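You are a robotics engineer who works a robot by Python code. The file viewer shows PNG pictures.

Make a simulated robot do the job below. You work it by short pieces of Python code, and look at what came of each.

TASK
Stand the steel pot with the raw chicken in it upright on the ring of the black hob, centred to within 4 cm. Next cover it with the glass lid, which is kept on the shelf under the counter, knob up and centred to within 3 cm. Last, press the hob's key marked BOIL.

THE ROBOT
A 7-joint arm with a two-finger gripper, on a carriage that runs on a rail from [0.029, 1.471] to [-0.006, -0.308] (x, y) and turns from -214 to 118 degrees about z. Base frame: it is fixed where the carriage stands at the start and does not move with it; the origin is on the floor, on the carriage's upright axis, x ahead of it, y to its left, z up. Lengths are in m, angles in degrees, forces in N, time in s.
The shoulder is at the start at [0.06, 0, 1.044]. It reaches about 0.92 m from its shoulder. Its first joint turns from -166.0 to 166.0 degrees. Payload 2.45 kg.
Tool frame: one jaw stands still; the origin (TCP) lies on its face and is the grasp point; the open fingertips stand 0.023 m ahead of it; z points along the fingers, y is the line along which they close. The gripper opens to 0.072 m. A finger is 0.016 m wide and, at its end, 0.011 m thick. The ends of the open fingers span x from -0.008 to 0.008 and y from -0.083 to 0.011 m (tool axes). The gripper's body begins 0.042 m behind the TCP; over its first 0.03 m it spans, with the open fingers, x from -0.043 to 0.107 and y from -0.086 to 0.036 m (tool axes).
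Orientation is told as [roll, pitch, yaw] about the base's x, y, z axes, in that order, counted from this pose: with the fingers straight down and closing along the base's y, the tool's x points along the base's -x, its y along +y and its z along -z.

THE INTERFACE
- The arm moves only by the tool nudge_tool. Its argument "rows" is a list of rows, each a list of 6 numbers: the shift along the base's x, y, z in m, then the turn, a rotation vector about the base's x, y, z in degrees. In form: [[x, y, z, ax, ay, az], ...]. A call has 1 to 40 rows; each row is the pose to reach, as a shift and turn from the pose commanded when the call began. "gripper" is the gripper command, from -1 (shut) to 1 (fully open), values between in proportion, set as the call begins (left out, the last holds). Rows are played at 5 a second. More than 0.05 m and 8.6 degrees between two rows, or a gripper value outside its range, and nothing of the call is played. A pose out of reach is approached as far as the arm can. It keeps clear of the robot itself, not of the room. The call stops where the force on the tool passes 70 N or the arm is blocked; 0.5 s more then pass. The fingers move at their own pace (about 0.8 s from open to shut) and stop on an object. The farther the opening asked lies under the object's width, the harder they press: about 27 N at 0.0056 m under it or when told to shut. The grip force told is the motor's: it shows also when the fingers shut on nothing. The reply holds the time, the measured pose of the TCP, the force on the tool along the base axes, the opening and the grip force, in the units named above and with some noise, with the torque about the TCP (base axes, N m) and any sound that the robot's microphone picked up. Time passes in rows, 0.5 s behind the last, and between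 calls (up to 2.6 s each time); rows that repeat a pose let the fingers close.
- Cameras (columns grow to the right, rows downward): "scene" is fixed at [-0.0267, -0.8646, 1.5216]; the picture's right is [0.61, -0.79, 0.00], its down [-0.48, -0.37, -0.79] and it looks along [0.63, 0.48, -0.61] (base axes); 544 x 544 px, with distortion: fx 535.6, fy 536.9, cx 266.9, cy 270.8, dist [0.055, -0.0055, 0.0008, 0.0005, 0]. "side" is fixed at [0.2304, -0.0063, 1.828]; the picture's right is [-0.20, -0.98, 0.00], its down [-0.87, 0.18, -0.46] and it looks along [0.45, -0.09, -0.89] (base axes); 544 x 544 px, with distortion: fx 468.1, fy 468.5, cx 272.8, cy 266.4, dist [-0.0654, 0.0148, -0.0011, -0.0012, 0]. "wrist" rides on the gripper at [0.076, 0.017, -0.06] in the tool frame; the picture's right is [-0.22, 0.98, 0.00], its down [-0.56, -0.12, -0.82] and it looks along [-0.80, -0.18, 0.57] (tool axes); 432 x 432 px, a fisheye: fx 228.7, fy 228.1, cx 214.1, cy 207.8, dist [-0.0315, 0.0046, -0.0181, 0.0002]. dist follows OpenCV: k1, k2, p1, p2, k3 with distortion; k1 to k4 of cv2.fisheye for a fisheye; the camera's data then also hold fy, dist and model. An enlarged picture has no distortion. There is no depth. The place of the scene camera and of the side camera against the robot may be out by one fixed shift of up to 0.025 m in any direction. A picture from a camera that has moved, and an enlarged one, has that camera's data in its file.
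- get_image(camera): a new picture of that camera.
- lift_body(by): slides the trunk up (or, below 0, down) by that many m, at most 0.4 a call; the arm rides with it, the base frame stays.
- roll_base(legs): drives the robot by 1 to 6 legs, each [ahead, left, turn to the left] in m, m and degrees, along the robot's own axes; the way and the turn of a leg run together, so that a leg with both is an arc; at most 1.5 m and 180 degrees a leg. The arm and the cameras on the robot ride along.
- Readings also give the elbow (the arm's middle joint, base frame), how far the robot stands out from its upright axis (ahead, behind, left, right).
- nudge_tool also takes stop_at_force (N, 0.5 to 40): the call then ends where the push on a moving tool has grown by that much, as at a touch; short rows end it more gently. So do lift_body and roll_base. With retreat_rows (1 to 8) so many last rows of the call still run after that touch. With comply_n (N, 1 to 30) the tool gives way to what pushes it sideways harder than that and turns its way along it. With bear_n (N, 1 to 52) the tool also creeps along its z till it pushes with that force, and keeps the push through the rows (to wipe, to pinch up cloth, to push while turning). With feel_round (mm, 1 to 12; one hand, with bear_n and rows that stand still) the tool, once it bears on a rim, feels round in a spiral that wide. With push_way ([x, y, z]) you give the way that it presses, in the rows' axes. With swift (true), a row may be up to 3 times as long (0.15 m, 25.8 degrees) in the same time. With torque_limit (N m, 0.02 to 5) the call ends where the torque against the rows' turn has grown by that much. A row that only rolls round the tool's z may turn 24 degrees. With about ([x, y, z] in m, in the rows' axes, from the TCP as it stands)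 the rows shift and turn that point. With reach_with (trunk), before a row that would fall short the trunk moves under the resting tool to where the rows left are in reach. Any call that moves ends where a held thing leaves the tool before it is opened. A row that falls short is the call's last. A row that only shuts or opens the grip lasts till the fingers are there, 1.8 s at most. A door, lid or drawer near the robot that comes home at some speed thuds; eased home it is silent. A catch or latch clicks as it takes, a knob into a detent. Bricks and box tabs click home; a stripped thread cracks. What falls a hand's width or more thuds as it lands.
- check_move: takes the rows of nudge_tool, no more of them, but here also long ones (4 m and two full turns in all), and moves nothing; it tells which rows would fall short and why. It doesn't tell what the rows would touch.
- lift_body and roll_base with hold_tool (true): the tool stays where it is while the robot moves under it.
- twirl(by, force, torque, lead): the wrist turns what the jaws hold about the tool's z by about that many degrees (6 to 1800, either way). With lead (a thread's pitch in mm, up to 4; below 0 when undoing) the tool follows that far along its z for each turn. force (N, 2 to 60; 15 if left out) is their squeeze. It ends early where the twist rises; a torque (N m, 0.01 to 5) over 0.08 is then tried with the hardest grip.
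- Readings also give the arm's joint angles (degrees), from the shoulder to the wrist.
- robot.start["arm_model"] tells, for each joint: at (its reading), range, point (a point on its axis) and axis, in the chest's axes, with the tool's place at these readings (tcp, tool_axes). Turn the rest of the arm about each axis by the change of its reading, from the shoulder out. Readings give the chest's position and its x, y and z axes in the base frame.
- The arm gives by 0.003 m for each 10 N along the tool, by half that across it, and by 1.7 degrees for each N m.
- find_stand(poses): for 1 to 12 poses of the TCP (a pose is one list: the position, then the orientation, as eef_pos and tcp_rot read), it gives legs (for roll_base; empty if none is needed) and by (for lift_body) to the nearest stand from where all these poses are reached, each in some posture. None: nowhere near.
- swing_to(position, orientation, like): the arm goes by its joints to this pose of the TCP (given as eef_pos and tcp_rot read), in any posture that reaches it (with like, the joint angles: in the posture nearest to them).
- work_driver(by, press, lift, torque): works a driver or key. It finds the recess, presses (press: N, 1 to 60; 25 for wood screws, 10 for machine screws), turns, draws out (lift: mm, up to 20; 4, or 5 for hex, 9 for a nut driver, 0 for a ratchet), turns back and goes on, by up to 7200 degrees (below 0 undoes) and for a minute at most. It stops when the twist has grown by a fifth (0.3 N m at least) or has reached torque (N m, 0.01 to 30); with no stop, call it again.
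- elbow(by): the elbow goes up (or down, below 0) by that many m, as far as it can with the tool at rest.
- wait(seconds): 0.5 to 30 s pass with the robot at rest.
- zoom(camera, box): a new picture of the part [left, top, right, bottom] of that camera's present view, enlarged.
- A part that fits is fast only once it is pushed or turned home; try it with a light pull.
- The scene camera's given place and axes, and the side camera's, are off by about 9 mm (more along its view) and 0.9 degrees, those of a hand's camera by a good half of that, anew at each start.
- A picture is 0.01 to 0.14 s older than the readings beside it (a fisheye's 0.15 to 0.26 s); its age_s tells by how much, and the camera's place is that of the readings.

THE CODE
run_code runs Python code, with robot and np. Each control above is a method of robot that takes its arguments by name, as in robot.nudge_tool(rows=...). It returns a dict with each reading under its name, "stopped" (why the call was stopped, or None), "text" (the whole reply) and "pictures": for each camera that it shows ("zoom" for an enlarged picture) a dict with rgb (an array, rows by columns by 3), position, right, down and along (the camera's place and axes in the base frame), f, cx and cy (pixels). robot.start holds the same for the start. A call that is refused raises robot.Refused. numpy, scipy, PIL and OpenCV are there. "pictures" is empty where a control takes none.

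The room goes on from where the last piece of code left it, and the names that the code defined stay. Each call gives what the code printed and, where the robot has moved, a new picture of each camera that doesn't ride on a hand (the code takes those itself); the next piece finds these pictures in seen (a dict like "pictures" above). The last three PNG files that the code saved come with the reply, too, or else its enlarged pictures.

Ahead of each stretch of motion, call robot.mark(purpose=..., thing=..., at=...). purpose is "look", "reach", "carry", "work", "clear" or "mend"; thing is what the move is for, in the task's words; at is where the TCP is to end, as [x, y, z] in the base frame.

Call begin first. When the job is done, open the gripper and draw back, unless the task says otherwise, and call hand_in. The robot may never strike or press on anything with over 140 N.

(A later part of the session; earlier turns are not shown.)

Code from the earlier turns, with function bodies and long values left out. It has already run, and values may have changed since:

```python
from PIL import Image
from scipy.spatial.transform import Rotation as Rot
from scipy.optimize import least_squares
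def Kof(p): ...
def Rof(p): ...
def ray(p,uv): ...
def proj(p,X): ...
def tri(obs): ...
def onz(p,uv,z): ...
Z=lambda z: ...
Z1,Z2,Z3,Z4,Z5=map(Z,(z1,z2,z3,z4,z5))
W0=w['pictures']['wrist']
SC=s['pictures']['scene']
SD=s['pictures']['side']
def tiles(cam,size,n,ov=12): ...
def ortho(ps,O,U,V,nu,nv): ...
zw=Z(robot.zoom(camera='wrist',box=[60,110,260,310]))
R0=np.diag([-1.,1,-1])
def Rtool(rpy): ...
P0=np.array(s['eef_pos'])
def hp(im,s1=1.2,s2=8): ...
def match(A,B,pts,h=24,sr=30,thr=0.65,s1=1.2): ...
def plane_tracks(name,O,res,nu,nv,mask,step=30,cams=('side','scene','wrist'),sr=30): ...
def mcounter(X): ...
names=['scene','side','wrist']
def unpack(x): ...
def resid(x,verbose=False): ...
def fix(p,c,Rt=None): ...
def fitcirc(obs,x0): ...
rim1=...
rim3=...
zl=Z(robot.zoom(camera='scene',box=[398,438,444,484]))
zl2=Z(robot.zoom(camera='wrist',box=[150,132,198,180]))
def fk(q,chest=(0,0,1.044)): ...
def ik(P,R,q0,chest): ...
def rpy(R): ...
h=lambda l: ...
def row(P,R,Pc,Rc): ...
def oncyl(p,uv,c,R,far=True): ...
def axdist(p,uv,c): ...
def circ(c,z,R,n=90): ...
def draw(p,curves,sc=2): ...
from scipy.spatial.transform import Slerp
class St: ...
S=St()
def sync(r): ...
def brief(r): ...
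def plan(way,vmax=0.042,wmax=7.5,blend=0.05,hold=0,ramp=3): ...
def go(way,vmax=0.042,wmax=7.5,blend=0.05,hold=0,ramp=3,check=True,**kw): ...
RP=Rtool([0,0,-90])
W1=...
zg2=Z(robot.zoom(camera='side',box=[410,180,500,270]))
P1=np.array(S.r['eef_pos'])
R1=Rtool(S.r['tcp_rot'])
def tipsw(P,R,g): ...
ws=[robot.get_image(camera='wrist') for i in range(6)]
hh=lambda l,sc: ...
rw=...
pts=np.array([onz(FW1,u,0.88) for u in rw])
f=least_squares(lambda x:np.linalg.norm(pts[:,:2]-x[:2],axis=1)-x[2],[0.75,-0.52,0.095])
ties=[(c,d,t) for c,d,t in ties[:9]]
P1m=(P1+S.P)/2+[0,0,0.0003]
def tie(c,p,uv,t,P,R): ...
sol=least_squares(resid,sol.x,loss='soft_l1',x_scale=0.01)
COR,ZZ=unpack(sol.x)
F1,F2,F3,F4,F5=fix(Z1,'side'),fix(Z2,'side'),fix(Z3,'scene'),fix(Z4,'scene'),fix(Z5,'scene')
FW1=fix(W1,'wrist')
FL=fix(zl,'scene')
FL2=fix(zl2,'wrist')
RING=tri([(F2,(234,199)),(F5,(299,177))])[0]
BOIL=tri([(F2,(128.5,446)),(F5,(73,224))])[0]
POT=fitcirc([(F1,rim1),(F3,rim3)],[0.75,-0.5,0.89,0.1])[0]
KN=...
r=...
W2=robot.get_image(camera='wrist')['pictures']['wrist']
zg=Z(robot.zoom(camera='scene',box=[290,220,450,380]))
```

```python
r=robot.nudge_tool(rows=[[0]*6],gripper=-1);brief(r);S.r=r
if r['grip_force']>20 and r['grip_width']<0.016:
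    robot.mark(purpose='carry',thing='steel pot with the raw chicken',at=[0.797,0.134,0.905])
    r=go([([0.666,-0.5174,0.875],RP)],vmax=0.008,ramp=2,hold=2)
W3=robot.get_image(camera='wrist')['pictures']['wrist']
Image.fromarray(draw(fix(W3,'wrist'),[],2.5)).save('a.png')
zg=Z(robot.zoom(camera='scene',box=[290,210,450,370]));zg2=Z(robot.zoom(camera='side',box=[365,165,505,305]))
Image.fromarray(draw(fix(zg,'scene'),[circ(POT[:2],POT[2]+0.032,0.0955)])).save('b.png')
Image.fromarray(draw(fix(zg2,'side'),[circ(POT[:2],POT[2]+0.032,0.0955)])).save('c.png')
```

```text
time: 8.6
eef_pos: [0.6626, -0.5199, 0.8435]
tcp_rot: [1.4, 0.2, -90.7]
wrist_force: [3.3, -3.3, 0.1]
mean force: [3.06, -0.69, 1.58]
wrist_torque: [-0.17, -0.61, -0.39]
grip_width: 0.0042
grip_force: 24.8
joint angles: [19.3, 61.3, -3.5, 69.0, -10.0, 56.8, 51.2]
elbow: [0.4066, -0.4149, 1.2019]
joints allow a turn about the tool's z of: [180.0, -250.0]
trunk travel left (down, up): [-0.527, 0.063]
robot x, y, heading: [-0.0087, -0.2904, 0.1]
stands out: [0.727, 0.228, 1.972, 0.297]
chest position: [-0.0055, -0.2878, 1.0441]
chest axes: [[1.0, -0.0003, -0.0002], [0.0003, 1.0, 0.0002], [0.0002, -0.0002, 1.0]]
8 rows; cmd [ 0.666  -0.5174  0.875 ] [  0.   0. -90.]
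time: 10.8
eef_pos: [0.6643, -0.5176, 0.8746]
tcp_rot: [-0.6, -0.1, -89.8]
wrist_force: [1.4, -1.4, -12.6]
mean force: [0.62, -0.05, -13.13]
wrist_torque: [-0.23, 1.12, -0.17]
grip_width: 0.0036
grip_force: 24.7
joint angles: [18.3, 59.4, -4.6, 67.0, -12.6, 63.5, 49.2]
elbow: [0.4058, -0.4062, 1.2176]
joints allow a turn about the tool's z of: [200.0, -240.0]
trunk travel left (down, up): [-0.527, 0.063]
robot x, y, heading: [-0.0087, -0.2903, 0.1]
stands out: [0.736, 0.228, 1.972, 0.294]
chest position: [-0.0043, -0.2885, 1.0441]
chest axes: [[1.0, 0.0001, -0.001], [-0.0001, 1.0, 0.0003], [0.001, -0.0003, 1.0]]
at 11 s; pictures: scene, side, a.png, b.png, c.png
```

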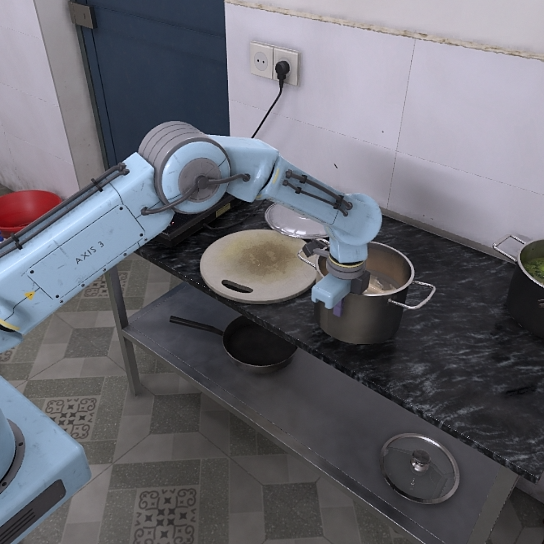

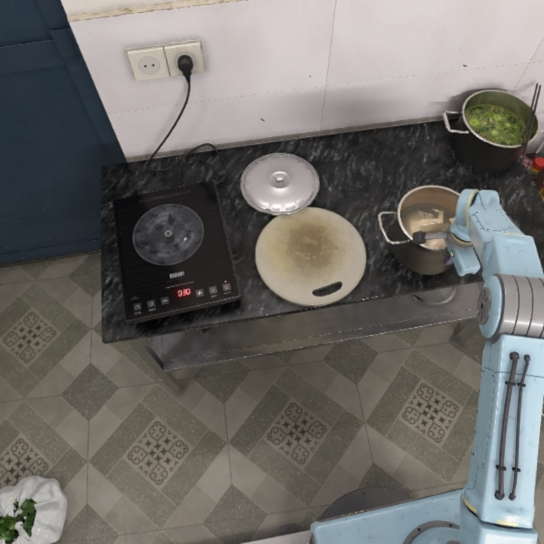

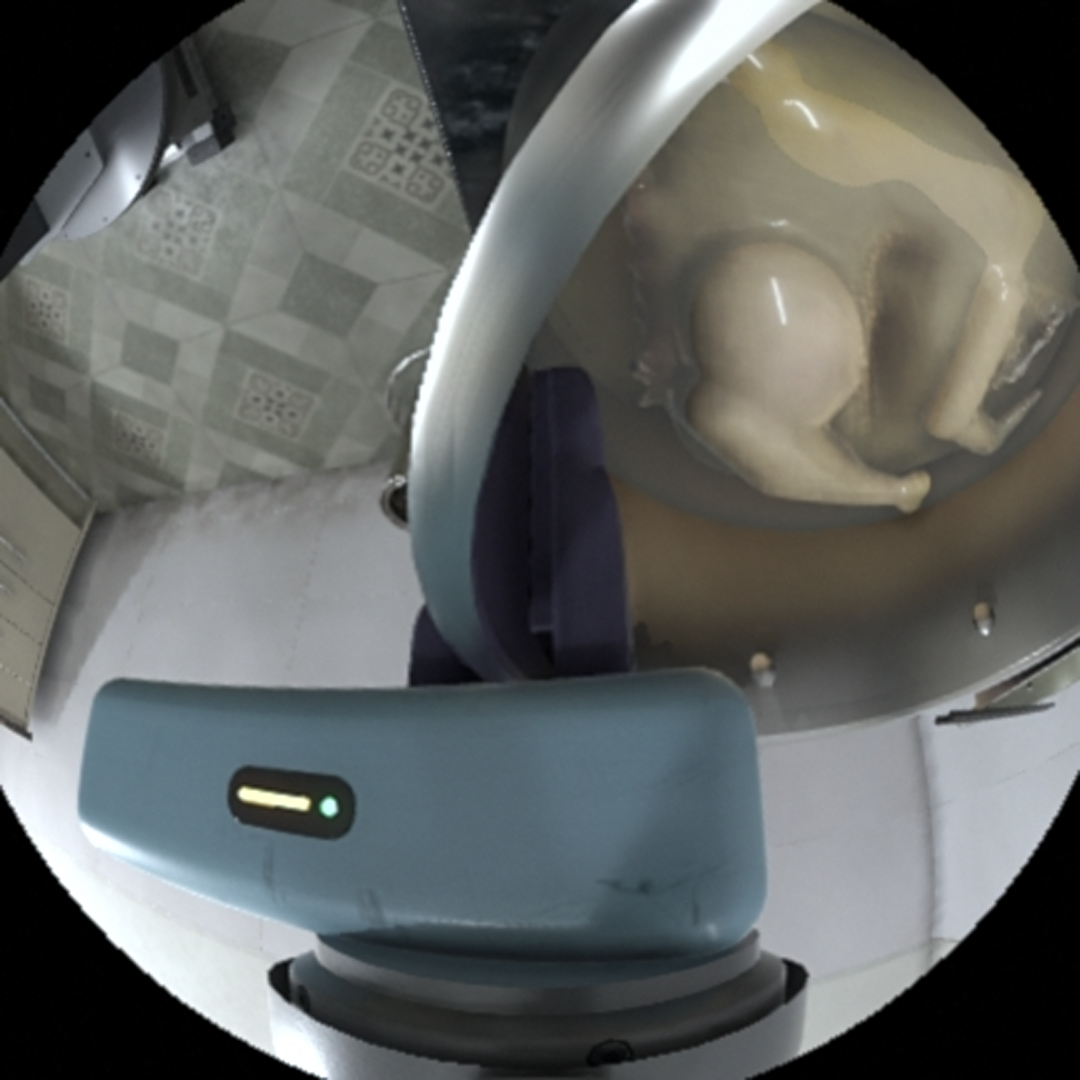

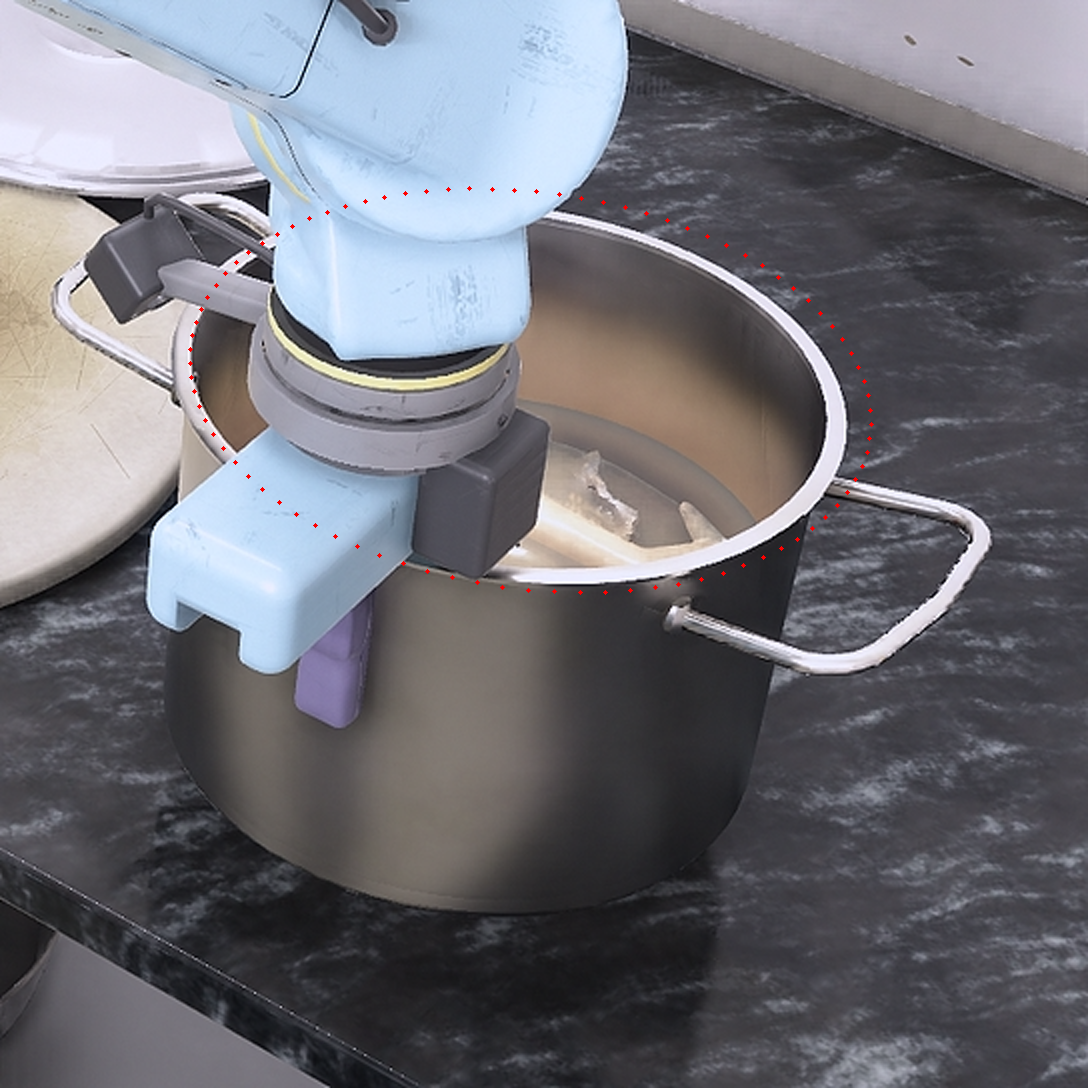

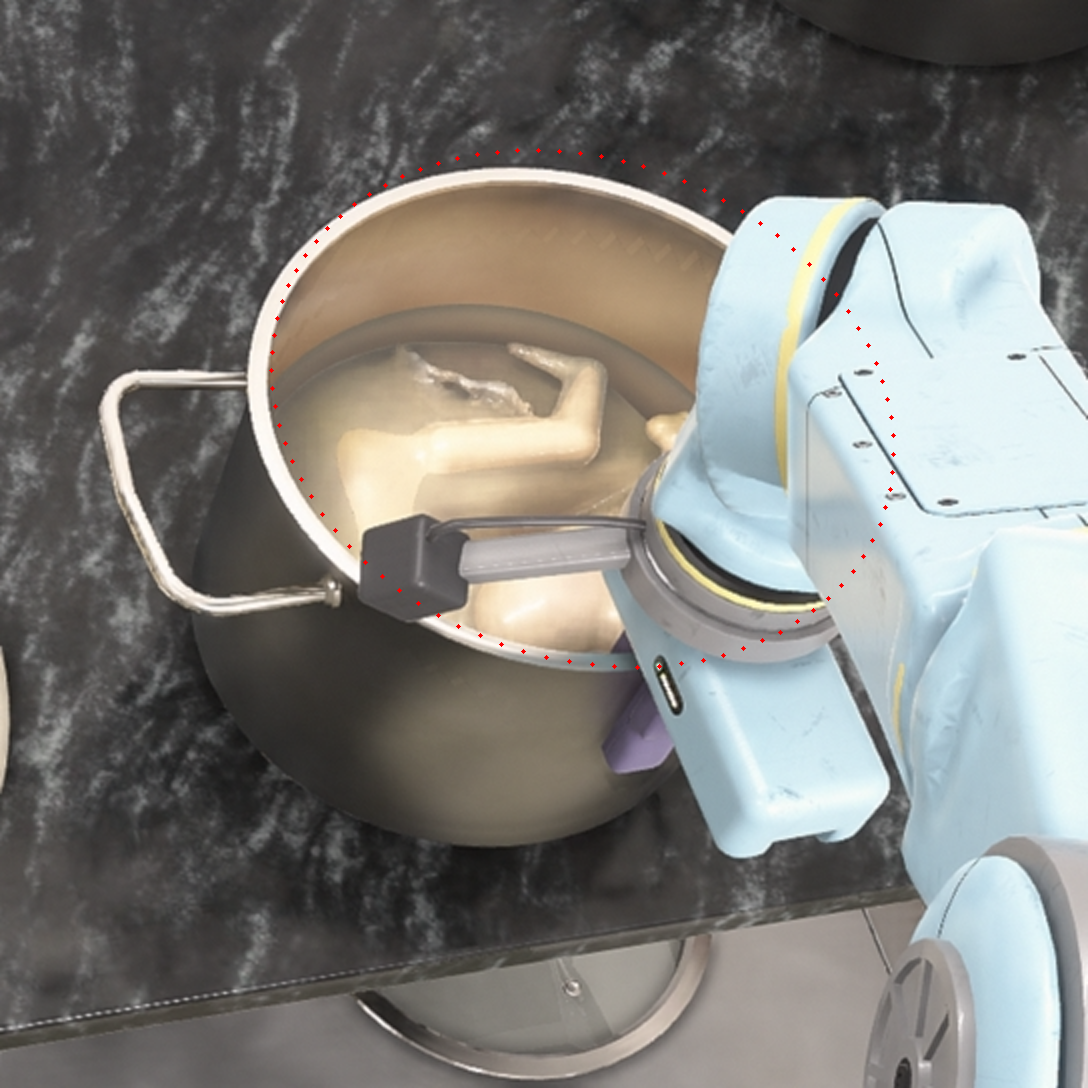

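```python
def fitcirc3(obs,x0,R):
    def f(x):
        n=np.array([x[3],x[4],1]);n/=np.linalg.norm(n);o_=[]
        for p,l in obs:
            for uv in l:
                o,d=ray(p,uv);X=o+d*((x[:3]-o)@n)/(d@n);o_.append(np.linalg.norm(X-x[:3])-R)
        return np.array(o_)
    r=least_squares(f,list(x0)+[0,0]);return r.x,np.abs(r.fun).max()
a=hh([(560,211),(690,244),(790,315),(846,420),(820,505),(730,564),(590,585),(500,579),(215,452),(173,380),(190,305)],2)
b=hh([(720,228),(620,183),(510,167),(400,184),(300,248),(248,365),(275,480),(345,577),(490,652),(590,671)],2)
x,e=fitcirc3([(fix(zg,'scene'),a),(fix(zg2,'side'),b)],[0.75,-0.517,0.91],0.0955);print(x,e,np.degrees(x[3:]),x[:3]-S.P)
PH=x
```

```text
[ 0.7506 -0.5113  0.9072  0.0326  0.0043] 0.002887661460722238 [1.8661 0.2449] [0.0846 0.0061 0.0322]
at 11 s; pictures: none, as the robot has not moved
```

```python
RPc=Rot.from_euler('y',-2.3,degrees=True).as_matrix()@RP
robot.mark(purpose='carry',thing='steel pot with the raw chicken',at=[0.797,0.128,0.905])
r=go([([0.68,-0.50,0.955],RPc)],vmax=0.018)
assert not r['stopped'] and r['wrist_force'][2]<-10
b0=np.array(r['chest position']);Pb=S.P.copy();e0=np.array(r['eef_pos'])
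r=robot.roll_base(legs=[[0.008,0.41,0]]);brief(r);S.r=r
d=((np.array(r['chest position'])-b0)+(np.array(r['eef_pos'])-e0))/2;d[2]=0;S.P=Pb+d;print(d)
assert not r['stopped'] and r['wrist_force'][2]<-10
r=go([([0.785,0.115,0.95],RPc),([0.797,0.128,0.925],RPc)],vmax=0.025,blend=0.04,ramp=4)
zg=Z(robot.zoom(camera='scene',box=[95,85,265,255]));zg2=Z(robot.zoom(camera='side',box=[80,140,260,320]))
cs=[circ(RING[:2],RING[2]+0.1293+0.02,0.0955),circ(RING[:2],RING[2],0.091)]
Image.fromarray(draw(fix(zg,'scene'),cs)).save('b.png')
Image.fromarray(draw(fix(zg2,'side'),cs)).save('c.png')
W4=robot.get_image(camera='wrist')['pictures']['wrist']
Image.fromarray(np.hstack([W3['rgb'],W4['rgb']])).save('a.png')
```

```text
8 rows; cmd [ 0.68  -0.5    0.955] [  2.3   0.  -90. ]
time: 13.2
eef_pos: [0.6789, -0.502, 0.9538]
tcp_rot: [2.0, 0.0, -90.3]
wrist_force: [-0.2, -0.9, -13.3]
wrist_torque: [-0.1, 1.11, -0.09]
grip_width: 0.0036
grip_force: 25.1
joint angles: [16.5, 53.3, -5.2, 64.3, -14.3, 71.4, 48.4]
elbow: [0.3889, -0.3926, 1.2508]
joints allow a turn about the tool's z of: [200.0, -240.0]
trunk travel left (down, up): [-0.523, 0.067]
robot x, y, heading: [-0.0087, -0.2904, 0.1]
stands out: [0.742, 0.228, 1.972, 0.278]
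chest position: [-0.0045, -0.29, 1.0394]
chest axes: [[1.0, -0.0001, -0.0009], [0.0001, 1.0, 0.0004], [0.0009, -0.0004, 1.0]]
time: 16.4
eef_pos: [0.6889, -0.0841, 0.9547]
tcp_rot: [2.2, -0.1, -89.7]
wrist_force: [0.0, -1.0, -13.0]
wrist_torque: [-0.13, 1.19, -0.08]
grip_width: 0.0036
grip_force: 24.7
joint angles: [16.5, 53.1, -5.2, 64.8, -14.1, 70.8, 48.6]
elbow: [0.3973, 0.0239, 1.2509]
trunk travel left (down, up): [-0.523, 0.067]
robot x, y, heading: [0.0039, 0.1243, 0.5]
stands out: [0.741, 0.228, 1.562, 0.644]
chest position: [0.003, 0.1217, 1.0395]
chest axes: [[0.9999, 0.0104, -0.0009], [-0.0104, 0.9999, 0.0004], [0.0009, -0.0004, 1.0]]
[0.0088 0.4148 0.    ]
14 rows; cmd [0.797 0.128 0.925] [  2.3   0.  -90. ]
time: 20.2
eef_pos: [0.7925, 0.1319, 0.9239]
tcp_rot: [2.0, -0.1, -89.6]
wrist_force: [0.3, 1.9, -12.7]
wrist_torque: [-0.07, 1.13, 0.12]
grip_width: 0.0036
grip_force: 24.6
joint angles: [-2.0, 72.0, -8.8, 29.1, -18.9, 92.3, 60.3]
elbow: [0.4582, 0.1341, 1.1296]
joints allow a turn about the tool's z of: [120.0, -240.0]
trunk travel left (down, up): [-0.523, 0.067]
robot x, y, heading: [0.0039, 0.1247, 0.5]
stands out: [0.844, 0.228, 1.562, 0.644]
chest position: [0.0026, 0.1219, 1.0399]
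chest axes: [[0.9999, 0.0107, -0.001], [-0.0107, 0.9999, -0.0001], [0.001, 0.0002, 1.0]]
at 23 s; pictures: scene, side, b.png, c.png, a.png
```

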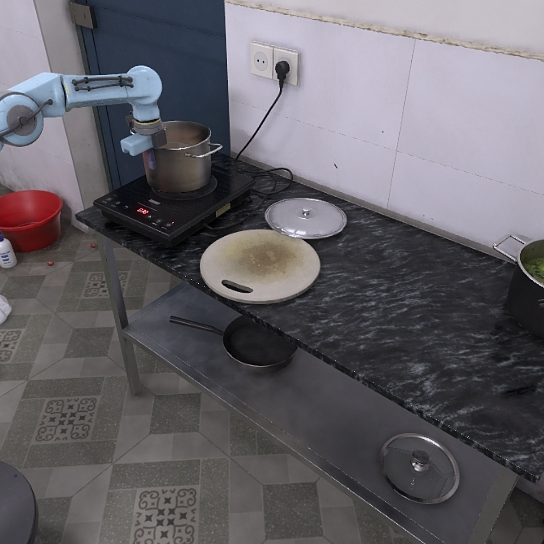

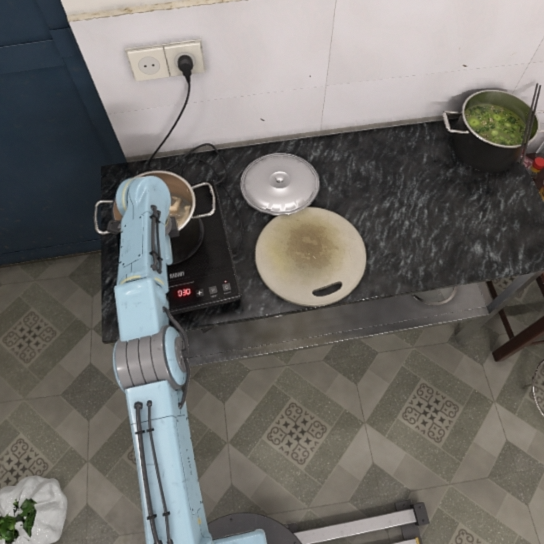

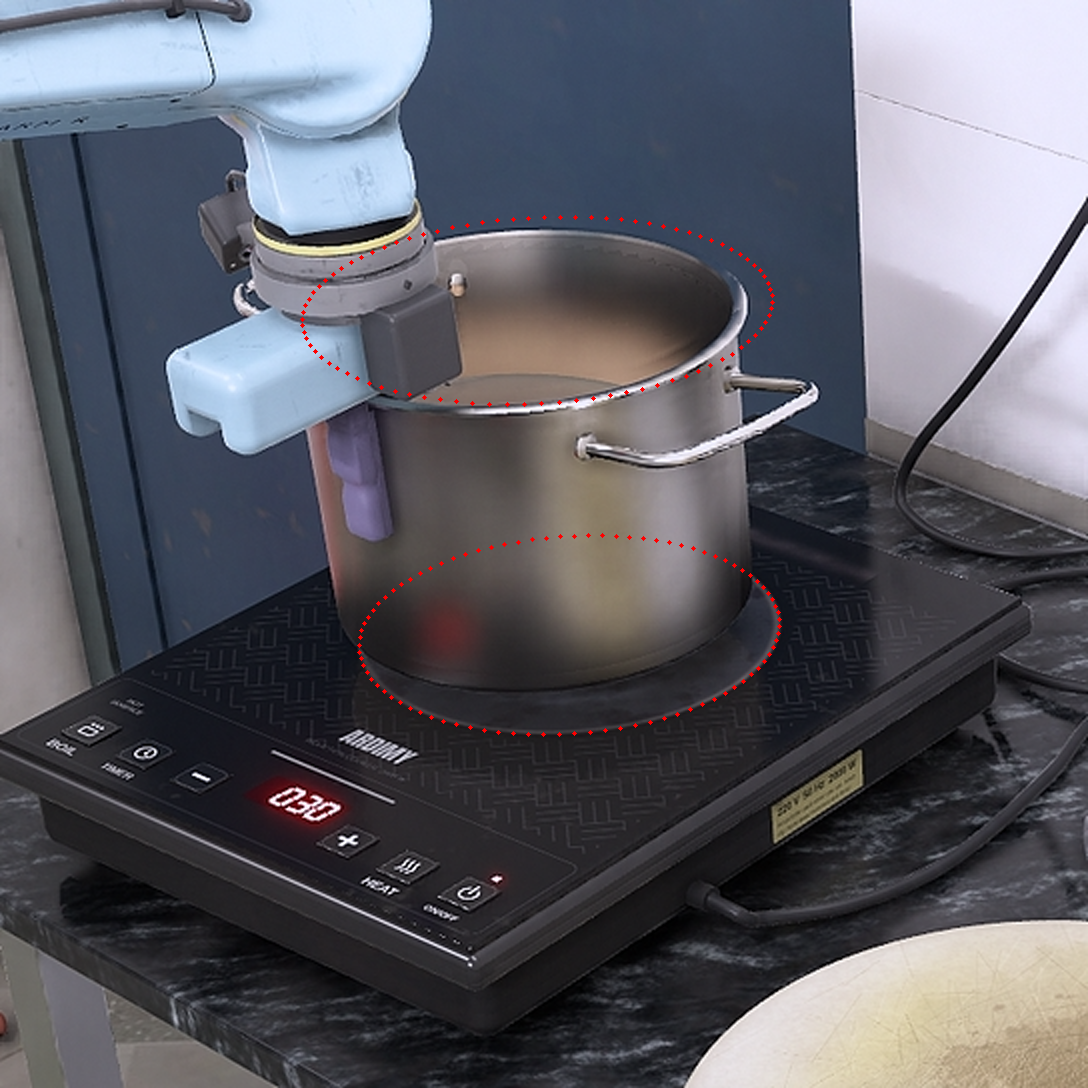

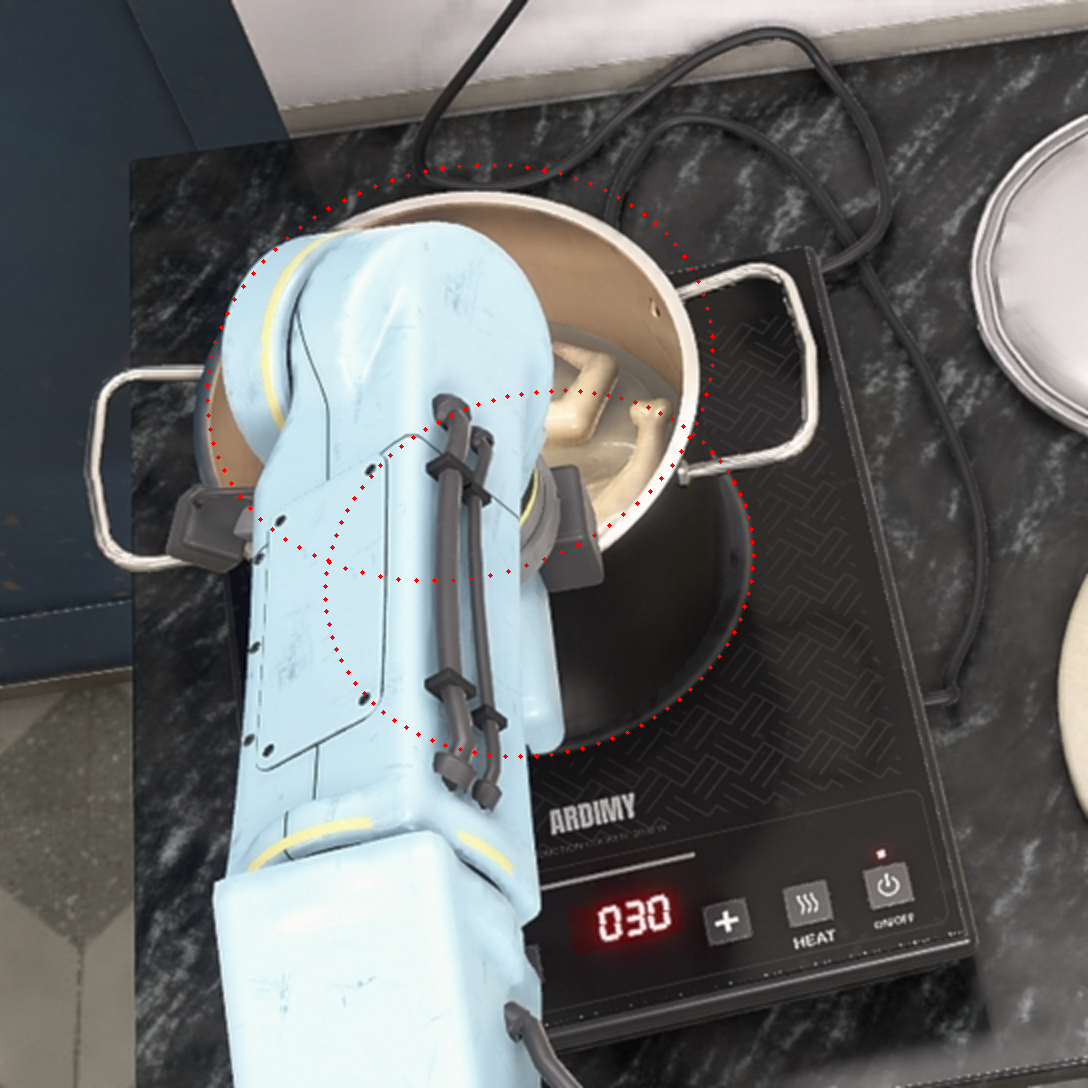

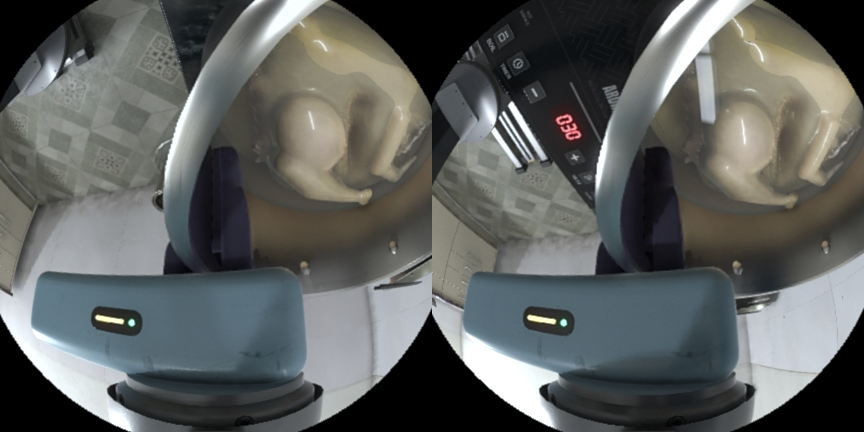

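```python
robot.mark(purpose='carry',thing='steel pot with the raw chicken',at=[0.797,0.128,0.905])
r=go([(S.P+[0.004,-0.004,-0.011],None),(S.P+[0.004,-0.004,-0.023],None)],vmax=0.004,blend=0.004,ramp=2,stop_at_force=10)
```

```text
8 rows; cmd [0.7931 0.1263 0.9064] [  2.3   0.1 -89.7]
time: 25.7
eef_pos: [0.7931, 0.1263, 0.9064]
tcp_rot: [2.3, 0.1, -89.7]
wrist_force: [0.7, 0.5, -9.0]
wrist_torque: [-0.08, 1.03, 0.05]
grip_width: 0.0031
grip_force: 24.9
joint angles: [-1.6, 72.6, -8.3, 30.9, -17.6, 88.7, 61.5]
elbow: [0.4625, 0.1286, 1.1233]
joints allow a turn about the tool's z of: [120.0, -240.0]
trunk travel left (down, up): [-0.523, 0.067]
robot x, y, heading: [0.0039, 0.1246, 0.5]
stands out: [0.843, 0.228, 1.562, 0.644]
chest position: [0.0023, 0.1217, 1.0398]
chest axes: [[0.9999, 0.0105, -0.0007], [-0.0105, 0.9999, 0.0], [0.0007, 0.0, 1.0]]
stopped in row 8: the force on the tool changed by as much as was asked; the commanded pose now lies on the row's line, as far along as the tool got
at 26 s; pictures: scene, side
```

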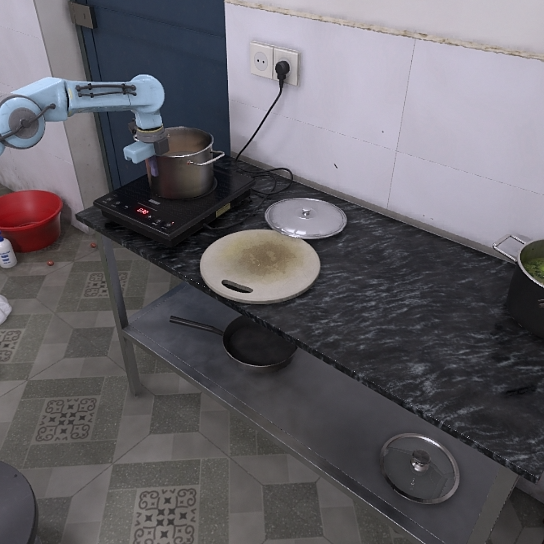

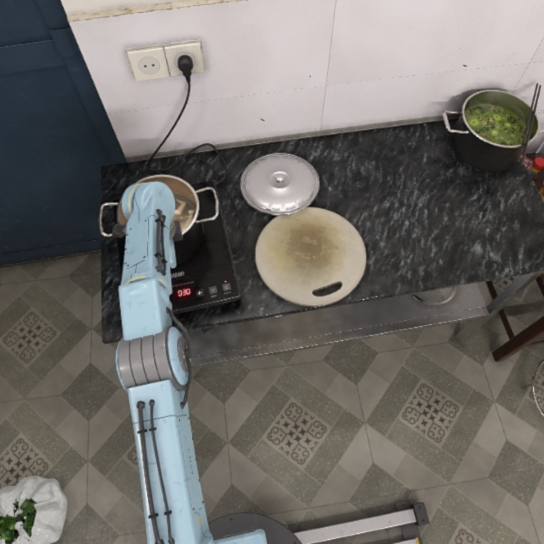

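```python
def Rlid(th,az): return Rot.from_euler('z',az,degrees=True).as_matrix()@Rot.from_euler('y',-th,degrees=True).as_matrix()@Rtool([0,0,180])
def sim(q,ch,way,n=15):
    P,R,_=fk(q,ch)
    for Pn,Rn in way:
        sl=Slerp([0,1],Rot.from_matrix([R,Rn]));em=0;dq=0
        for t in np.linspace(0,1,n)[1:]:
            q2,e=ik(P+t*(np.array(Pn)-P),sl(t).as_matrix(),q,ch);em=max(em,e);dq=max(dq,np.abs(q2-q).max());q=q2
        print('  ',np.round(Pn,3),np.round(q),round(em,1),round(dq),fk(q,ch)[2][3]);P,R=np.array(Pn),Rn
    return q
q0=np.array(S.r['joint angles'])
for th,az,dz in [(55,-27,0.5),(55,-15,0.5),(58,-15,0.4),(58,-40,0.4),(52,-27,0.52)]:
    print(th,az,dz);RL=Rlid(th,az)
    q=sim(q0,np.array([0.0025,0.122,1.04]),[([0.793,0.126,0.985],S.R),([0.52,-0.14,1.04-0.6+dz],RL)])
    G=np.array([KN[0],KN[1],0.374])+0.0216*RL[:,1]-0.008*RL[:,2]
    q=sim(q,np.array([-0.006,-0.305,1.04-dz]),[(G-0.07*RL[:,2],RL),(G,RL),(G+[0,0,0.04],RL),([0.48,-0.56,0.45],RL)])
    q=sim(q,np.array([0.0,0.05,1.04]),[([0.6,-0.05,1.05],Rlid(th,-10)),([0.87,0.11,1.0],Rlid(th,5)),([0.69,0.224,0.84],Rlid(30,10))])
```

```text
55 -27 0.5
   [0.793 0.126 0.985] [ -1.  75. -12.  12. -24. 111.  53.] 0.1 5 [0.464  0.1242 1.1109]
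   [ 0.52 -0.14  0.94] [  32.   82.  124.    2. -145.   89.  148.] 317.3 20 [ 0.4168 -0.0651  1.1152]
   [ 0.754 -0.688  0.419] [  30.   91.  132.    2. -143.   47.  165.] 76.5 3 [ 0.4205 -0.4826  0.5592]
   [ 0.805 -0.714  0.379] [  30.   95.  134.    2. -142.   38.  168.] 72.7 1 [ 0.4211 -0.482   0.5313]
   [ 0.805 -0.714  0.419] [  30.   92.  134.    2. -143.   42.  167.] 22.8 0 [ 0.4211 -0.4817  0.5543]
   [ 0.48 -0.56  0.45] [  34.   80.  126.    2. -147.   95.  143.] 341.7 5 [ 0.3985 -0.5031  0.6307]
   [ 0.6  -0.05  1.05] [  12.   70.  121.    2. -150.  100.  149.] 276.0 3 [0.4345 0.007  1.1952]
   [0.87 0.11 1.  ] [  -3.   84.  130.    2. -144.   54.  165.] 263.2 3 [0.4588 0.1027 1.1059]
   [0.69  0.224 0.84 ] [ -16.   93.  123.    2. -153.   86.  164.] 146.3 3 [0.4426 0.1906 1.0403]
55 -15 0.5
   [0.793 0.126 0.985] [ -1.  75. -12.  12. -24. 111.  53.] 0.1 5 [0.464  0.1242 1.1109]
   [ 0.52 -0.14  0.94] [  39.   84.  136.    2. -137.   92.  121.] 308.5 19 [ 0.3909 -0.1095  1.1087]
   [ 0.754 -0.703  0.419] [  34.   91.  145.    2. -135.   51.  138.] 64.5 3 [ 0.4041 -0.5127  0.5619]
   [ 0.809 -0.717  0.379] [  32.   95.  147.    2. -135.   41.  141.] 60.8 1 [ 0.4103 -0.5031  0.5353]
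   [ 0.809 -0.717  0.419] [  32.   92.  146.    2. -136.   45.  142.] 13.5 0 [ 0.4102 -0.5025  0.5578]
   [ 0.48 -0.56  0.45] [  41.   82.  136.    2. -139.   99.  116.] 331.9 5 [ 0.3712 -0.5479  0.6211]
   [ 0.6  -0.05  1.05] [  12.   70.  121.    2. -151.  100.  149.] 276.0 5 [0.4343 0.0069 1.1956]
   [0.87 0.11 1.  ] [  -3.   84.  130.    2. -144.   54.  165.] 263.2 3 [0.4589 0.1027 1.1058]
   [0.69  0.224 0.84 ] [ -16.   93.  123.    2. -152.   86.  164.] 146.3 3 [0.4426 0.1907 1.0403]
58 -15 0.4
   [0.793 0.126 0.985] [ -1.  75. -12.  12. -24. 111.  53.] 0.1 5 [0.464  0.1242 1.1109]
   [ 0.52 -0.14  0.84] [  42.  100.  146.    2. -123.   73.  108.] 312.8 20 [ 0.3765 -0.1353  1.002 ]
   [ 0.751 -0.702  0.415] [  34.  101.  147.    2. -122.   37.  130.] 61.5 3 [ 0.4007 -0.5141  0.5928]
   [ 0.809 -0.717  0.378] [  32.  104.  147.    2. -121.   29.  133.] 57.3 1 [ 0.4055 -0.5007  0.574 ]
   [ 0.809 -0.717  0.418] [  32.  101.  146.    2. -124.   32.  135.] 8.6 0 [ 0.408  -0.5023  0.5961]
   [ 0.48 -0.56  0.45] [  45.   99.  145.    2. -123.   81.  102.] 338.1 5 [ 0.3548 -0.5782  0.6073]
   [ 0.6  -0.05  1.05] [  12.   70.  123.    2. -151.   96.  151.] 284.0 6 [0.4343 0.0061 1.1955]
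   [0.87 0.11 1.  ] [  -3.   85.  131.    2. -144.   51.  166.] 271.2 3 [0.4594 0.1023 1.1024]
   [0.69  0.224 0.84 ] [ -16.   93.  124.    2. -153.   86.  164.] 146.3 3 [0.4426 0.1906 1.0403]
58 -40 0.4
   [0.793 0.126 0.985] [ -1.  75. -12.  12. -24. 111.  53.] 0.1 5 [0.464  0.1242 1.1109]
   [ 0.52 -0.14  0.84] [  29.   95.  134.    2. -164.   71.  172.] 326.3 20 [ 0.4319 -0.0504  1.0328]
   [ 0.756 -0.672  0.415] [  30.  101.  147.    2. -154.   33.  172.] 99.4 4 [ 0.4156 -0.4882  0.5971]
   [ 0.802 -0.71   0.378] [  31.  104.  147.    2. -149.   24.  172.] 96.0 1 [ 0.4101 -0.4922  0.5742]
   [ 0.802 -0.71   0.418] [  31.  100.  147.    2. -152.   29.  172.] 63.6 0 [ 0.4133 -0.4931  0.5986]
   [ 0.48 -0.56  0.45] [  29.   93.  130.    2. -164.   78.  172.] 353.2 4 [ 0.4242 -0.4756  0.642 ]
   [ 0.6  -0.05  1.05] [  12.   70.  124.    2. -152.   96.  151.] 284.0 2 [0.4342 0.006  1.1957]
   [0.87 0.11 1.  ] [  -3.   85.  131.    2. -144.   51.  166.] 271.2 3 [0.4594 0.1023 1.1025]
   [0.69  0.224 0.84 ] [ -16.   93.  123.    2. -153.   86.  164.] 146.3 3 [0.4426 0.1906 1.0403]
52 -27 0.52
   [0.793 0.126 0.985] [ -1.  75. -12.  12. -24. 111.  53.] 0.1 5 [0.464  0.1242 1.1109]
   [ 0.52 -0.14  0.96] [  32.   80.  122.    2. -146.   95.  147.] 306.6 19 [ 0.4149 -0.0607  1.1329]
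   [ 0.756 -0.69   0.422] [  30.   88.  131.    2. -143.   54.  164.] 67.9 3 [ 0.4198 -0.4811  0.5567]
   [ 0.805 -0.715  0.379] [  30.   93.  133.    2. -143.   44.  167.] 64.4 1 [ 0.4215 -0.4814  0.5267]
   [ 0.805 -0.715  0.419] [  30.   90.  133.    2. -144.   48.  166.] 17.2 0 [ 0.4207 -0.4808  0.5494]
   [ 0.48 -0.56  0.45] [  34.   78.  124.    2. -149.  102.  142.] 330.3 4 [ 0.3967 -0.4973  0.6284]
   [ 0.6  -0.05  1.05] [  12.   70.  120.    2. -151.  103.  148.] 267.9 3 [0.4344 0.0073 1.1956]
   [0.87 0.11 1.  ] [  -3.   84.  130.    2. -145.   58.  164.] 255.1 3 [0.4583 0.1029 1.1091]
   [0.69  0.224 0.84 ] [ -16.   93.  123.    2. -152.   86.  164.] 146.3 2 [0.4426 0.1907 1.0403]
at 26 s; pictures: none, as the robot has not moved
```

```python
Rup=Rot.from_euler('y',-6,degrees=True).as_matrix()@S.R
for th,az,dz in [(55,-27,0.5),(55,-15,0.5),(58,-15,0.4),(58,-40,0.4),(52,-27,0.52),(58,-10,0.5)]:
    print(th,az,dz);RL=Rlid(th,az)
    q=sim(q0,np.array([0.0025,0.122,1.04]),[([0.793,0.126,0.94],S.R),([0.79,0.126,0.99],Rup),([0.52,-0.14,1.04-0.6+dz],RL)])
    G=np.array([KN[0],KN[1],0.374])+0.0216*RL[:,1]-0.008*RL[:,2]
    q=sim(q,np.array([-0.006,-0.305,1.04-dz]),[(G-0.07*RL[:,2],RL),(G,RL),(G+[0,0,0.04],RL),([0.48,-0.56,0.45],RL)])
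    q=sim(q,np.array([0.0,0.05,1.04]),[([0.6,-0.05,1.05],Rlid(th,-10)),([0.87,0.11,1.0],Rlid(th,5)),([0.69,0.224,0.84],Rlid(30,10))])
```

```text
55 -27 0.5
   [0.793 0.126 0.94 ] [ -2.  72.  -9.  27. -20.  95.  59.] 0.0 1 [0.4595 0.1312 1.132 ]
   [0.79  0.126 0.99 ] [ -3.  62.  -8.  40. -16.  83.  63.] 0.0 1 [0.4386 0.1349 1.1967]
   [ 0.52 -0.14  0.94] [ 68.  46.  48. 131.  36. -54. 150.] 0.0 16 [ 0.2059 -0.1549  1.3026]
   [ 0.754 -0.688  0.419] [ 37.  63.  16.  68.  54.  -9. 118.] 0.0 7 [ 0.3612 -0.5242  0.6942]
   [ 0.805 -0.714  0.379] [ 24.  77. -17.  42.  57.  13. 130.] 0.0 3 [ 0.4192 -0.4767  0.5978]
   [ 0.805 -0.714  0.419] [ 22.  73. -21.  43.  56.  17. 133.] 0.0 0 [ 0.4184 -0.4682  0.6222]
   [ 0.48 -0.56  0.45] [ 68.  41.  44. 137.  31. -54. 158.] 0.0 17 [ 0.1863 -0.5591  0.8301]
   [ 0.6  -0.05  1.05] [ 47.  29.  46. 124.  44. -32. 141.] 0.0 2 [ 0.2301 -0.0914  1.3824]
   [0.87 0.11 1.  ] [ 10.  61.  32.  62. 104. -20.  63.] 0.0 16 [0.4275 0.0047 1.2106]
   [0.69  0.224 0.84 ] [ -0.  57.  25.  92.  99. -23.  85.] 0.0 3 [0.4198 0.0691 1.2307]
55 -15 0.5
   [0.793 0.126 0.94 ] [ -2.  72.  -9.  27. -20.  95.  59.] 0.0 1 [0.4595 0.1312 1.132 ]
   [0.79  0.126 0.99 ] [ -3.  62.  -8.  40. -16.  83.  63.] 0.0 1 [0.4386 0.1349 1.1967]
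   [ 0.52 -0.14  0.94] [ 81.  56.  61. 130.  33. -46. 127.] 0.0 15 [ 0.1518 -0.2143  1.2525]
   [ 0.754 -0.703  0.419] [ 44.  65.  24.  64.  42.   3. 109.] 0.0 7 [ 0.3415 -0.5597  0.6765]
   [ 0.809 -0.717  0.379] [ 32.  79.   3.  36.  39.  20. 120.] 0.0 3 [ 0.3977 -0.5203  0.5815]
   [ 0.809 -0.717  0.419] [ 32.  75.   1.  37.  38.  22. 123.] 0.0 0 [ 0.3963 -0.5154  0.6089]
   [ 0.48 -0.56  0.45] [ 83.  51.  60. 135.  28. -46. 134.] 0.0 15 [ 0.1268 -0.6248  0.7821]
   [ 0.6  -0.05  1.05] [ 56.  35.  59. 124.  55. -39. 129.] 0.0 2 [ 0.2277 -0.1365  1.3613]
   [0.87 0.11 1.  ] [ 16.  65.  48.  62.  93. -30.  67.] 0.0 9 [ 0.4319 -0.0272  1.188 ]
   [0.69  0.224 0.84 ] [ 10.  63.  43.  92.  94. -39.  89.] 0.0 3 [0.4339 0.012  1.1978]
58 -15 0.4
   [0.793 0.126 0.94 ] [ -2.  72.  -9.  27. -20.  95.  59.] 0.0 1 [0.4595 0.1312 1.132 ]
   [0.79  0.126 0.99 ] [ -3.  62.  -8.  40. -16.  83.  63.] 0.0 1 [0.4386 0.1349 1.1967]
   [ 0.52 -0.14  0.84] [ 80.  74.  56. 128.  22. -59. 128.] 0.0 16 [ 0.1652 -0.2619  1.1308]
   [ 0.751 -0.702  0.415] [ 51.  81.  42.  62.  24. -10. 113.] 0.0 7 [ 0.3271 -0.6054  0.6769]
   [ 0.809 -0.717  0.378] [ 36.  93.  22.  24.  24.  14. 119.] 0.0 6 [ 0.3901 -0.528   0.5809]
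   [ 0.809 -0.717  0.418] [ 37.  87.  22.  33.  25.  11. 120.] 0.0 1 [ 0.3874 -0.5393  0.629 ]
   [ 0.48 -0.56  0.45] [ 81.  70.  53. 134.  19. -61. 135.] 0.0 16 [ 0.1465 -0.6834  0.7601]
   [ 0.6  -0.05  1.05] [ 59.  40.  66. 125.  55. -47. 130.] 0.0 3 [ 0.2292 -0.1673  1.3406]
   [0.87 0.11 1.  ] [ 18.  66.  51.  64.  82. -30.  76.] 0.0 9 [ 0.4318 -0.0377  1.1823]
   [0.69  0.224 0.84 ] [ 12.  65.  48.  92.  93. -43.  89.] 0.0 3 [ 0.4371 -0.0021  1.1858]
58 -40 0.4
   [0.793 0.126 0.94 ] [ -2.  72.  -9.  27. -20.  95.  59.] 0.0 1 [0.4595 0.1312 1.132 ]
   [0.79  0.126 0.99 ] [ -3.  62.  -8.  40. -16.  83.  63.] 0.0 1 [0.4386 0.1349 1.1967]
   [ 0.52 -0.14  0.84] [ 54.  59.  34. 129.  44. -80. 172.] 0.0 18 [ 0.296  -0.1585  1.2217]
   [ 0.756 -0.672  0.415] [ 37.  75.  26.  66.  54. -35. 131.] 0.0 6 [ 0.3835 -0.5341  0.7116]
   [ 0.802 -0.71   0.378] [ 32.  89.  23.  35.  78. -23.  98.] 0.0 5 [ 0.4061 -0.5086  0.6114]
   [ 0.802 -0.71   0.418] [ 33.  84.  24.  41.  79. -24.  99.] 0.0 1 [ 0.4032 -0.5151  0.6504]
   [ 0.48 -0.56  0.45] [ 60.  60.  40. 135.  45. -86. 171.] 0.0 17 [ 0.2593 -0.6085  0.8186]
   [ 0.6  -0.05  1.05] [ 53.  33.  55. 125.  46. -40. 140.] 0.0 4 [ 0.2302 -0.1233  1.3674]
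   [0.87 0.11 1.  ] [ 11.  61.  34.  64.  87. -19.  78.] 0.0 13 [ 0.427  -0.0024  1.2096]
   [0.69  0.224 0.84 ] [  4.  60.  33.  92.  96. -30.  87.] 0.0 3 [0.4266 0.0427 1.2183]
52 -27 0.52
   [0.793 0.126 0.94 ] [ -2.  72.  -9.  27. -20.  95.  59.] 0.0 1 [0.4595 0.1312 1.132 ]
   [0.79  0.126 0.99 ] [ -3.  62.  -8.  40. -16.  83.  63.] 0.0 1 [0.4386 0.1349 1.1967]
   [ 0.52 -0.14  0.96] [ 67.  41.  46. 130.  38. -45. 147.] 0.0 16 [ 0.201  -0.128   1.3307]
   [ 0.756 -0.69   0.422] [ 27.  60.  -5.  65.  57.   6. 123.] 0.0 10 [ 0.3838 -0.4749  0.689 ]
   [ 0.805 -0.715  0.379] [ 21.  76. -25.  40.  51.  22. 139.] 0.0 3 [ 0.4227 -0.4677  0.5815]
   [ 0.805 -0.715  0.419] [ 21.  73. -28.  40.  49.  25. 141.] 0.0 0 [ 0.4207 -0.4624  0.6033]
   [ 0.48 -0.56  0.45] [ 67.  35.  43. 135.  31. -44. 155.] 0.0 14 [ 0.1787 -0.5307  0.8358]
   [ 0.6  -0.05  1.05] [ 43.  27.  41. 123.  46. -26. 138.] 0.0 2 [ 0.2301 -0.0737  1.3892]
   [0.87 0.11 1.  ] [-16.  60. -27.  60.  59.  21. 128.] 0.0 14 [0.4194 0.1327 1.2137]
   [0.69  0.224 0.84 ] [-27.  55. -16.  92.  64.  10. 124.] 0.0 4 [0.3821 0.2003 1.2396]
58 -10 0.5
   [0.793 0.126 0.94 ] [ -2.  72.  -9.  27. -20.  95.  59.] 0.0 1 [0.4595 0.1312 1.132 ]
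   [0.79  0.126 0.99 ] [ -3.  62.  -8.  40. -16.  83.  63.] 0.0 1 [0.4386 0.1349 1.1967]
   [ 0.52 -0.14  0.94] [ 86.  63.  67. 130.  31. -45. 117.] 0.0 15 [ 0.1247 -0.2432  1.2102]
   [ 0.752 -0.708  0.415] [ 50.  69.  35.  63.  36.   3. 101.] 0.0 7 [ 0.3215 -0.5904  0.6548]
   [ 0.81  -0.718  0.378] [ 37.  81.  16.  34.  33.  20. 111.] 0.0 3 [ 0.3858 -0.54    0.5694]
   [ 0.81  -0.718  0.418] [ 36.  76.  14.  36.  33.  22. 114.] 0.0 0 [ 0.3842 -0.5367  0.5989]
   [ 0.48 -0.56  0.45] [ 89.  58.  66. 135.  26. -44. 124.] 0.0 15 [ 0.0972 -0.6574  0.7404]
   [ 0.6  -0.05  1.05] [ 60.  42.  68. 125.  56. -49. 128.] 0.0 2 [ 0.2294 -0.1763  1.3338]
   [0.87 0.11 1.  ] [ 19.  67.  54.  64.  81. -32.  75.] 0.0 8 [ 0.4327 -0.0429  1.1766]
   [0.69  0.224 0.84 ] [ 13.  67.  50.  92.  92. -45.  89.] 0.0 3 [ 0.4386 -0.0092  1.179 ]
at 26 s; pictures: none, as the robot has not moved
```

```python
RL=Rlid(55,-22)
robot.mark(purpose='clear',thing='steel pot with the raw chicken',at=[0.53,-0.14,0.90])
r=robot.nudge_tool(rows=[[0.0005,0,-0.0015],[0.001,0,-0.002],[0.0015,0,-0.002]],gripper=1);brief(r);S.P=S.P+[0.0015,0,-0.002]
assert not r['stopped'] and r['grip_width']>0.03 and np.linalg.norm(r['wrist_force'])<8
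Pq=S.P.copy()
r=go([(Pq+[0.002,0,0.04],Rot.from_euler('y',-1.5,degrees=True).as_matrix()@S.R),(Pq+[0.005,0,0.10],Rot.from_euler('y',-8,degrees=True).as_matrix()@S.R),([0.53,-0.14,0.90],RL)],vmax=0.036,blend=0.03)
zg=Z(robot.zoom(camera='scene',box=[125,100,245,220]));zg2=Z(robot.zoom(camera='side',box=[90,150,230,290]))
cs=[circ(RING[:2],RING[2]+0.1293,0.0955)]
Image.fromarray(draw(fix(zg,'scene'),cs)).save('b.png')
Image.fromarray(draw(fix(zg2,'side'),cs)).save('c.png')
```

```text
Traceback (most recent call last):
  File "code21", line 4, in <module>
    r=robot.nudge_tool(rows=[[0.0005,0,-0.0015],[0.001,0,-0.002],[0.0015,0,-0.002]],gripper=1);brief(r);S.P=S.P+[0.0015,0,-0.002]
Refused: a row must be a list of 6 entries
at 26 s; pictures: none, as the robot has not moved
```

```python
robot.mark(purpose='clear',thing='steel pot with the raw chicken',at=[0.53,-0.14,0.90])
r=robot.nudge_tool(rows=[[0.0005,0,-0.0015,0,0,0],[0.001,0,-0.002,0,0,0],[0.0015,0,-0.002,0,0,0]],gripper=1);brief(r);S.P=S.P+[0.0015,0,-0.002]
assert not r['stopped'] and r['grip_width']>0.03 and np.linalg.norm(r['wrist_force'])<8
Pq=S.P.copy()
r=go([(Pq+[0.002,0,0.04],Rot.from_euler('y',-1.5,degrees=True).as_matrix()@S.R),(Pq+[0.005,0,0.10],Rot.from_euler('y',-8,degrees=True).as_matrix()@S.R),([0.53,-0.14,0.90],RL)],vmax=0.036,blend=0.03)
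zg=Z(robot.zoom(camera='scene',box=[125,100,245,220]));zg2=Z(robot.zoom(camera='side',box=[90,150,230,290]))
cs=[circ(RING[:2],RING[2]+0.1293,0.0955)]
Image.fromarray(draw(fix(zg,'scene'),cs)).save('b.png')
Image.fromarray(draw(fix(zg2,'side'),cs)).save('c.png')
```

```text
time: 26.7
eef_pos: [0.798, 0.1278, 0.9053]
tcp_rot: [2.3, 0.2, -89.6]
wrist_force: [0.5, -0.1, -0.4]
wrist_torque: [-0.02, 0.01, -0.04]
grip_width: 0.0715
grip_force: 0.0
joint angles: [-1.3, 75.6, -8.9, 24.4, -18.8, 93.3, 60.0]
elbow: [0.4652, 0.1312, 1.1023]
joints allow a turn about the tool's z of: [120.0, -240.0]
trunk travel left (down, up): [-0.523, 0.067]
robot x, y, heading: [0.0039, 0.1246, 0.5]
stands out: [0.849, 0.228, 1.562, 0.644]
chest position: [0.0016, 0.1242, 1.0399]
chest axes: [[0.9999, 0.0106, -0.0001], [-0.0106, 0.9999, 0.0], [0.0001, 0.0, 1.0]]
22 rows; cmd [ 0.53 -0.14  0.9 ] [  0.  55. 158.]
time: 31.4
eef_pos: [0.5309, -0.1409, 0.8997]
tcp_rot: [-0.1, 55.1, 157.9]
wrist_force: [-1.0, 0.2, 0.0]
wrist_torque: [-0.03, 0.0, -0.02]
grip_width: 0.0715
grip_force: 0.0
joint angles: [73.9, 59.0, 54.6, 128.7, 34.1, -57.1, 137.9]
elbow: [0.1935, -0.2119, 1.231]
joints allow a turn about the tool's z of: [90.0, -360.0]
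trunk travel left (down, up): [-0.523, 0.067]
robot x, y, heading: [0.0039, 0.1246, 0.5]
stands out: [0.579, 0.228, 1.562, 0.644]
chest position: [0.0015, 0.1241, 1.0401]
chest axes: [[0.9999, 0.0106, 0.0], [-0.0106, 0.9999, 0.0001], [0.0, -0.0001, 1.0]]
at 31 s; pictures: scene, side, b.png, c.png
```

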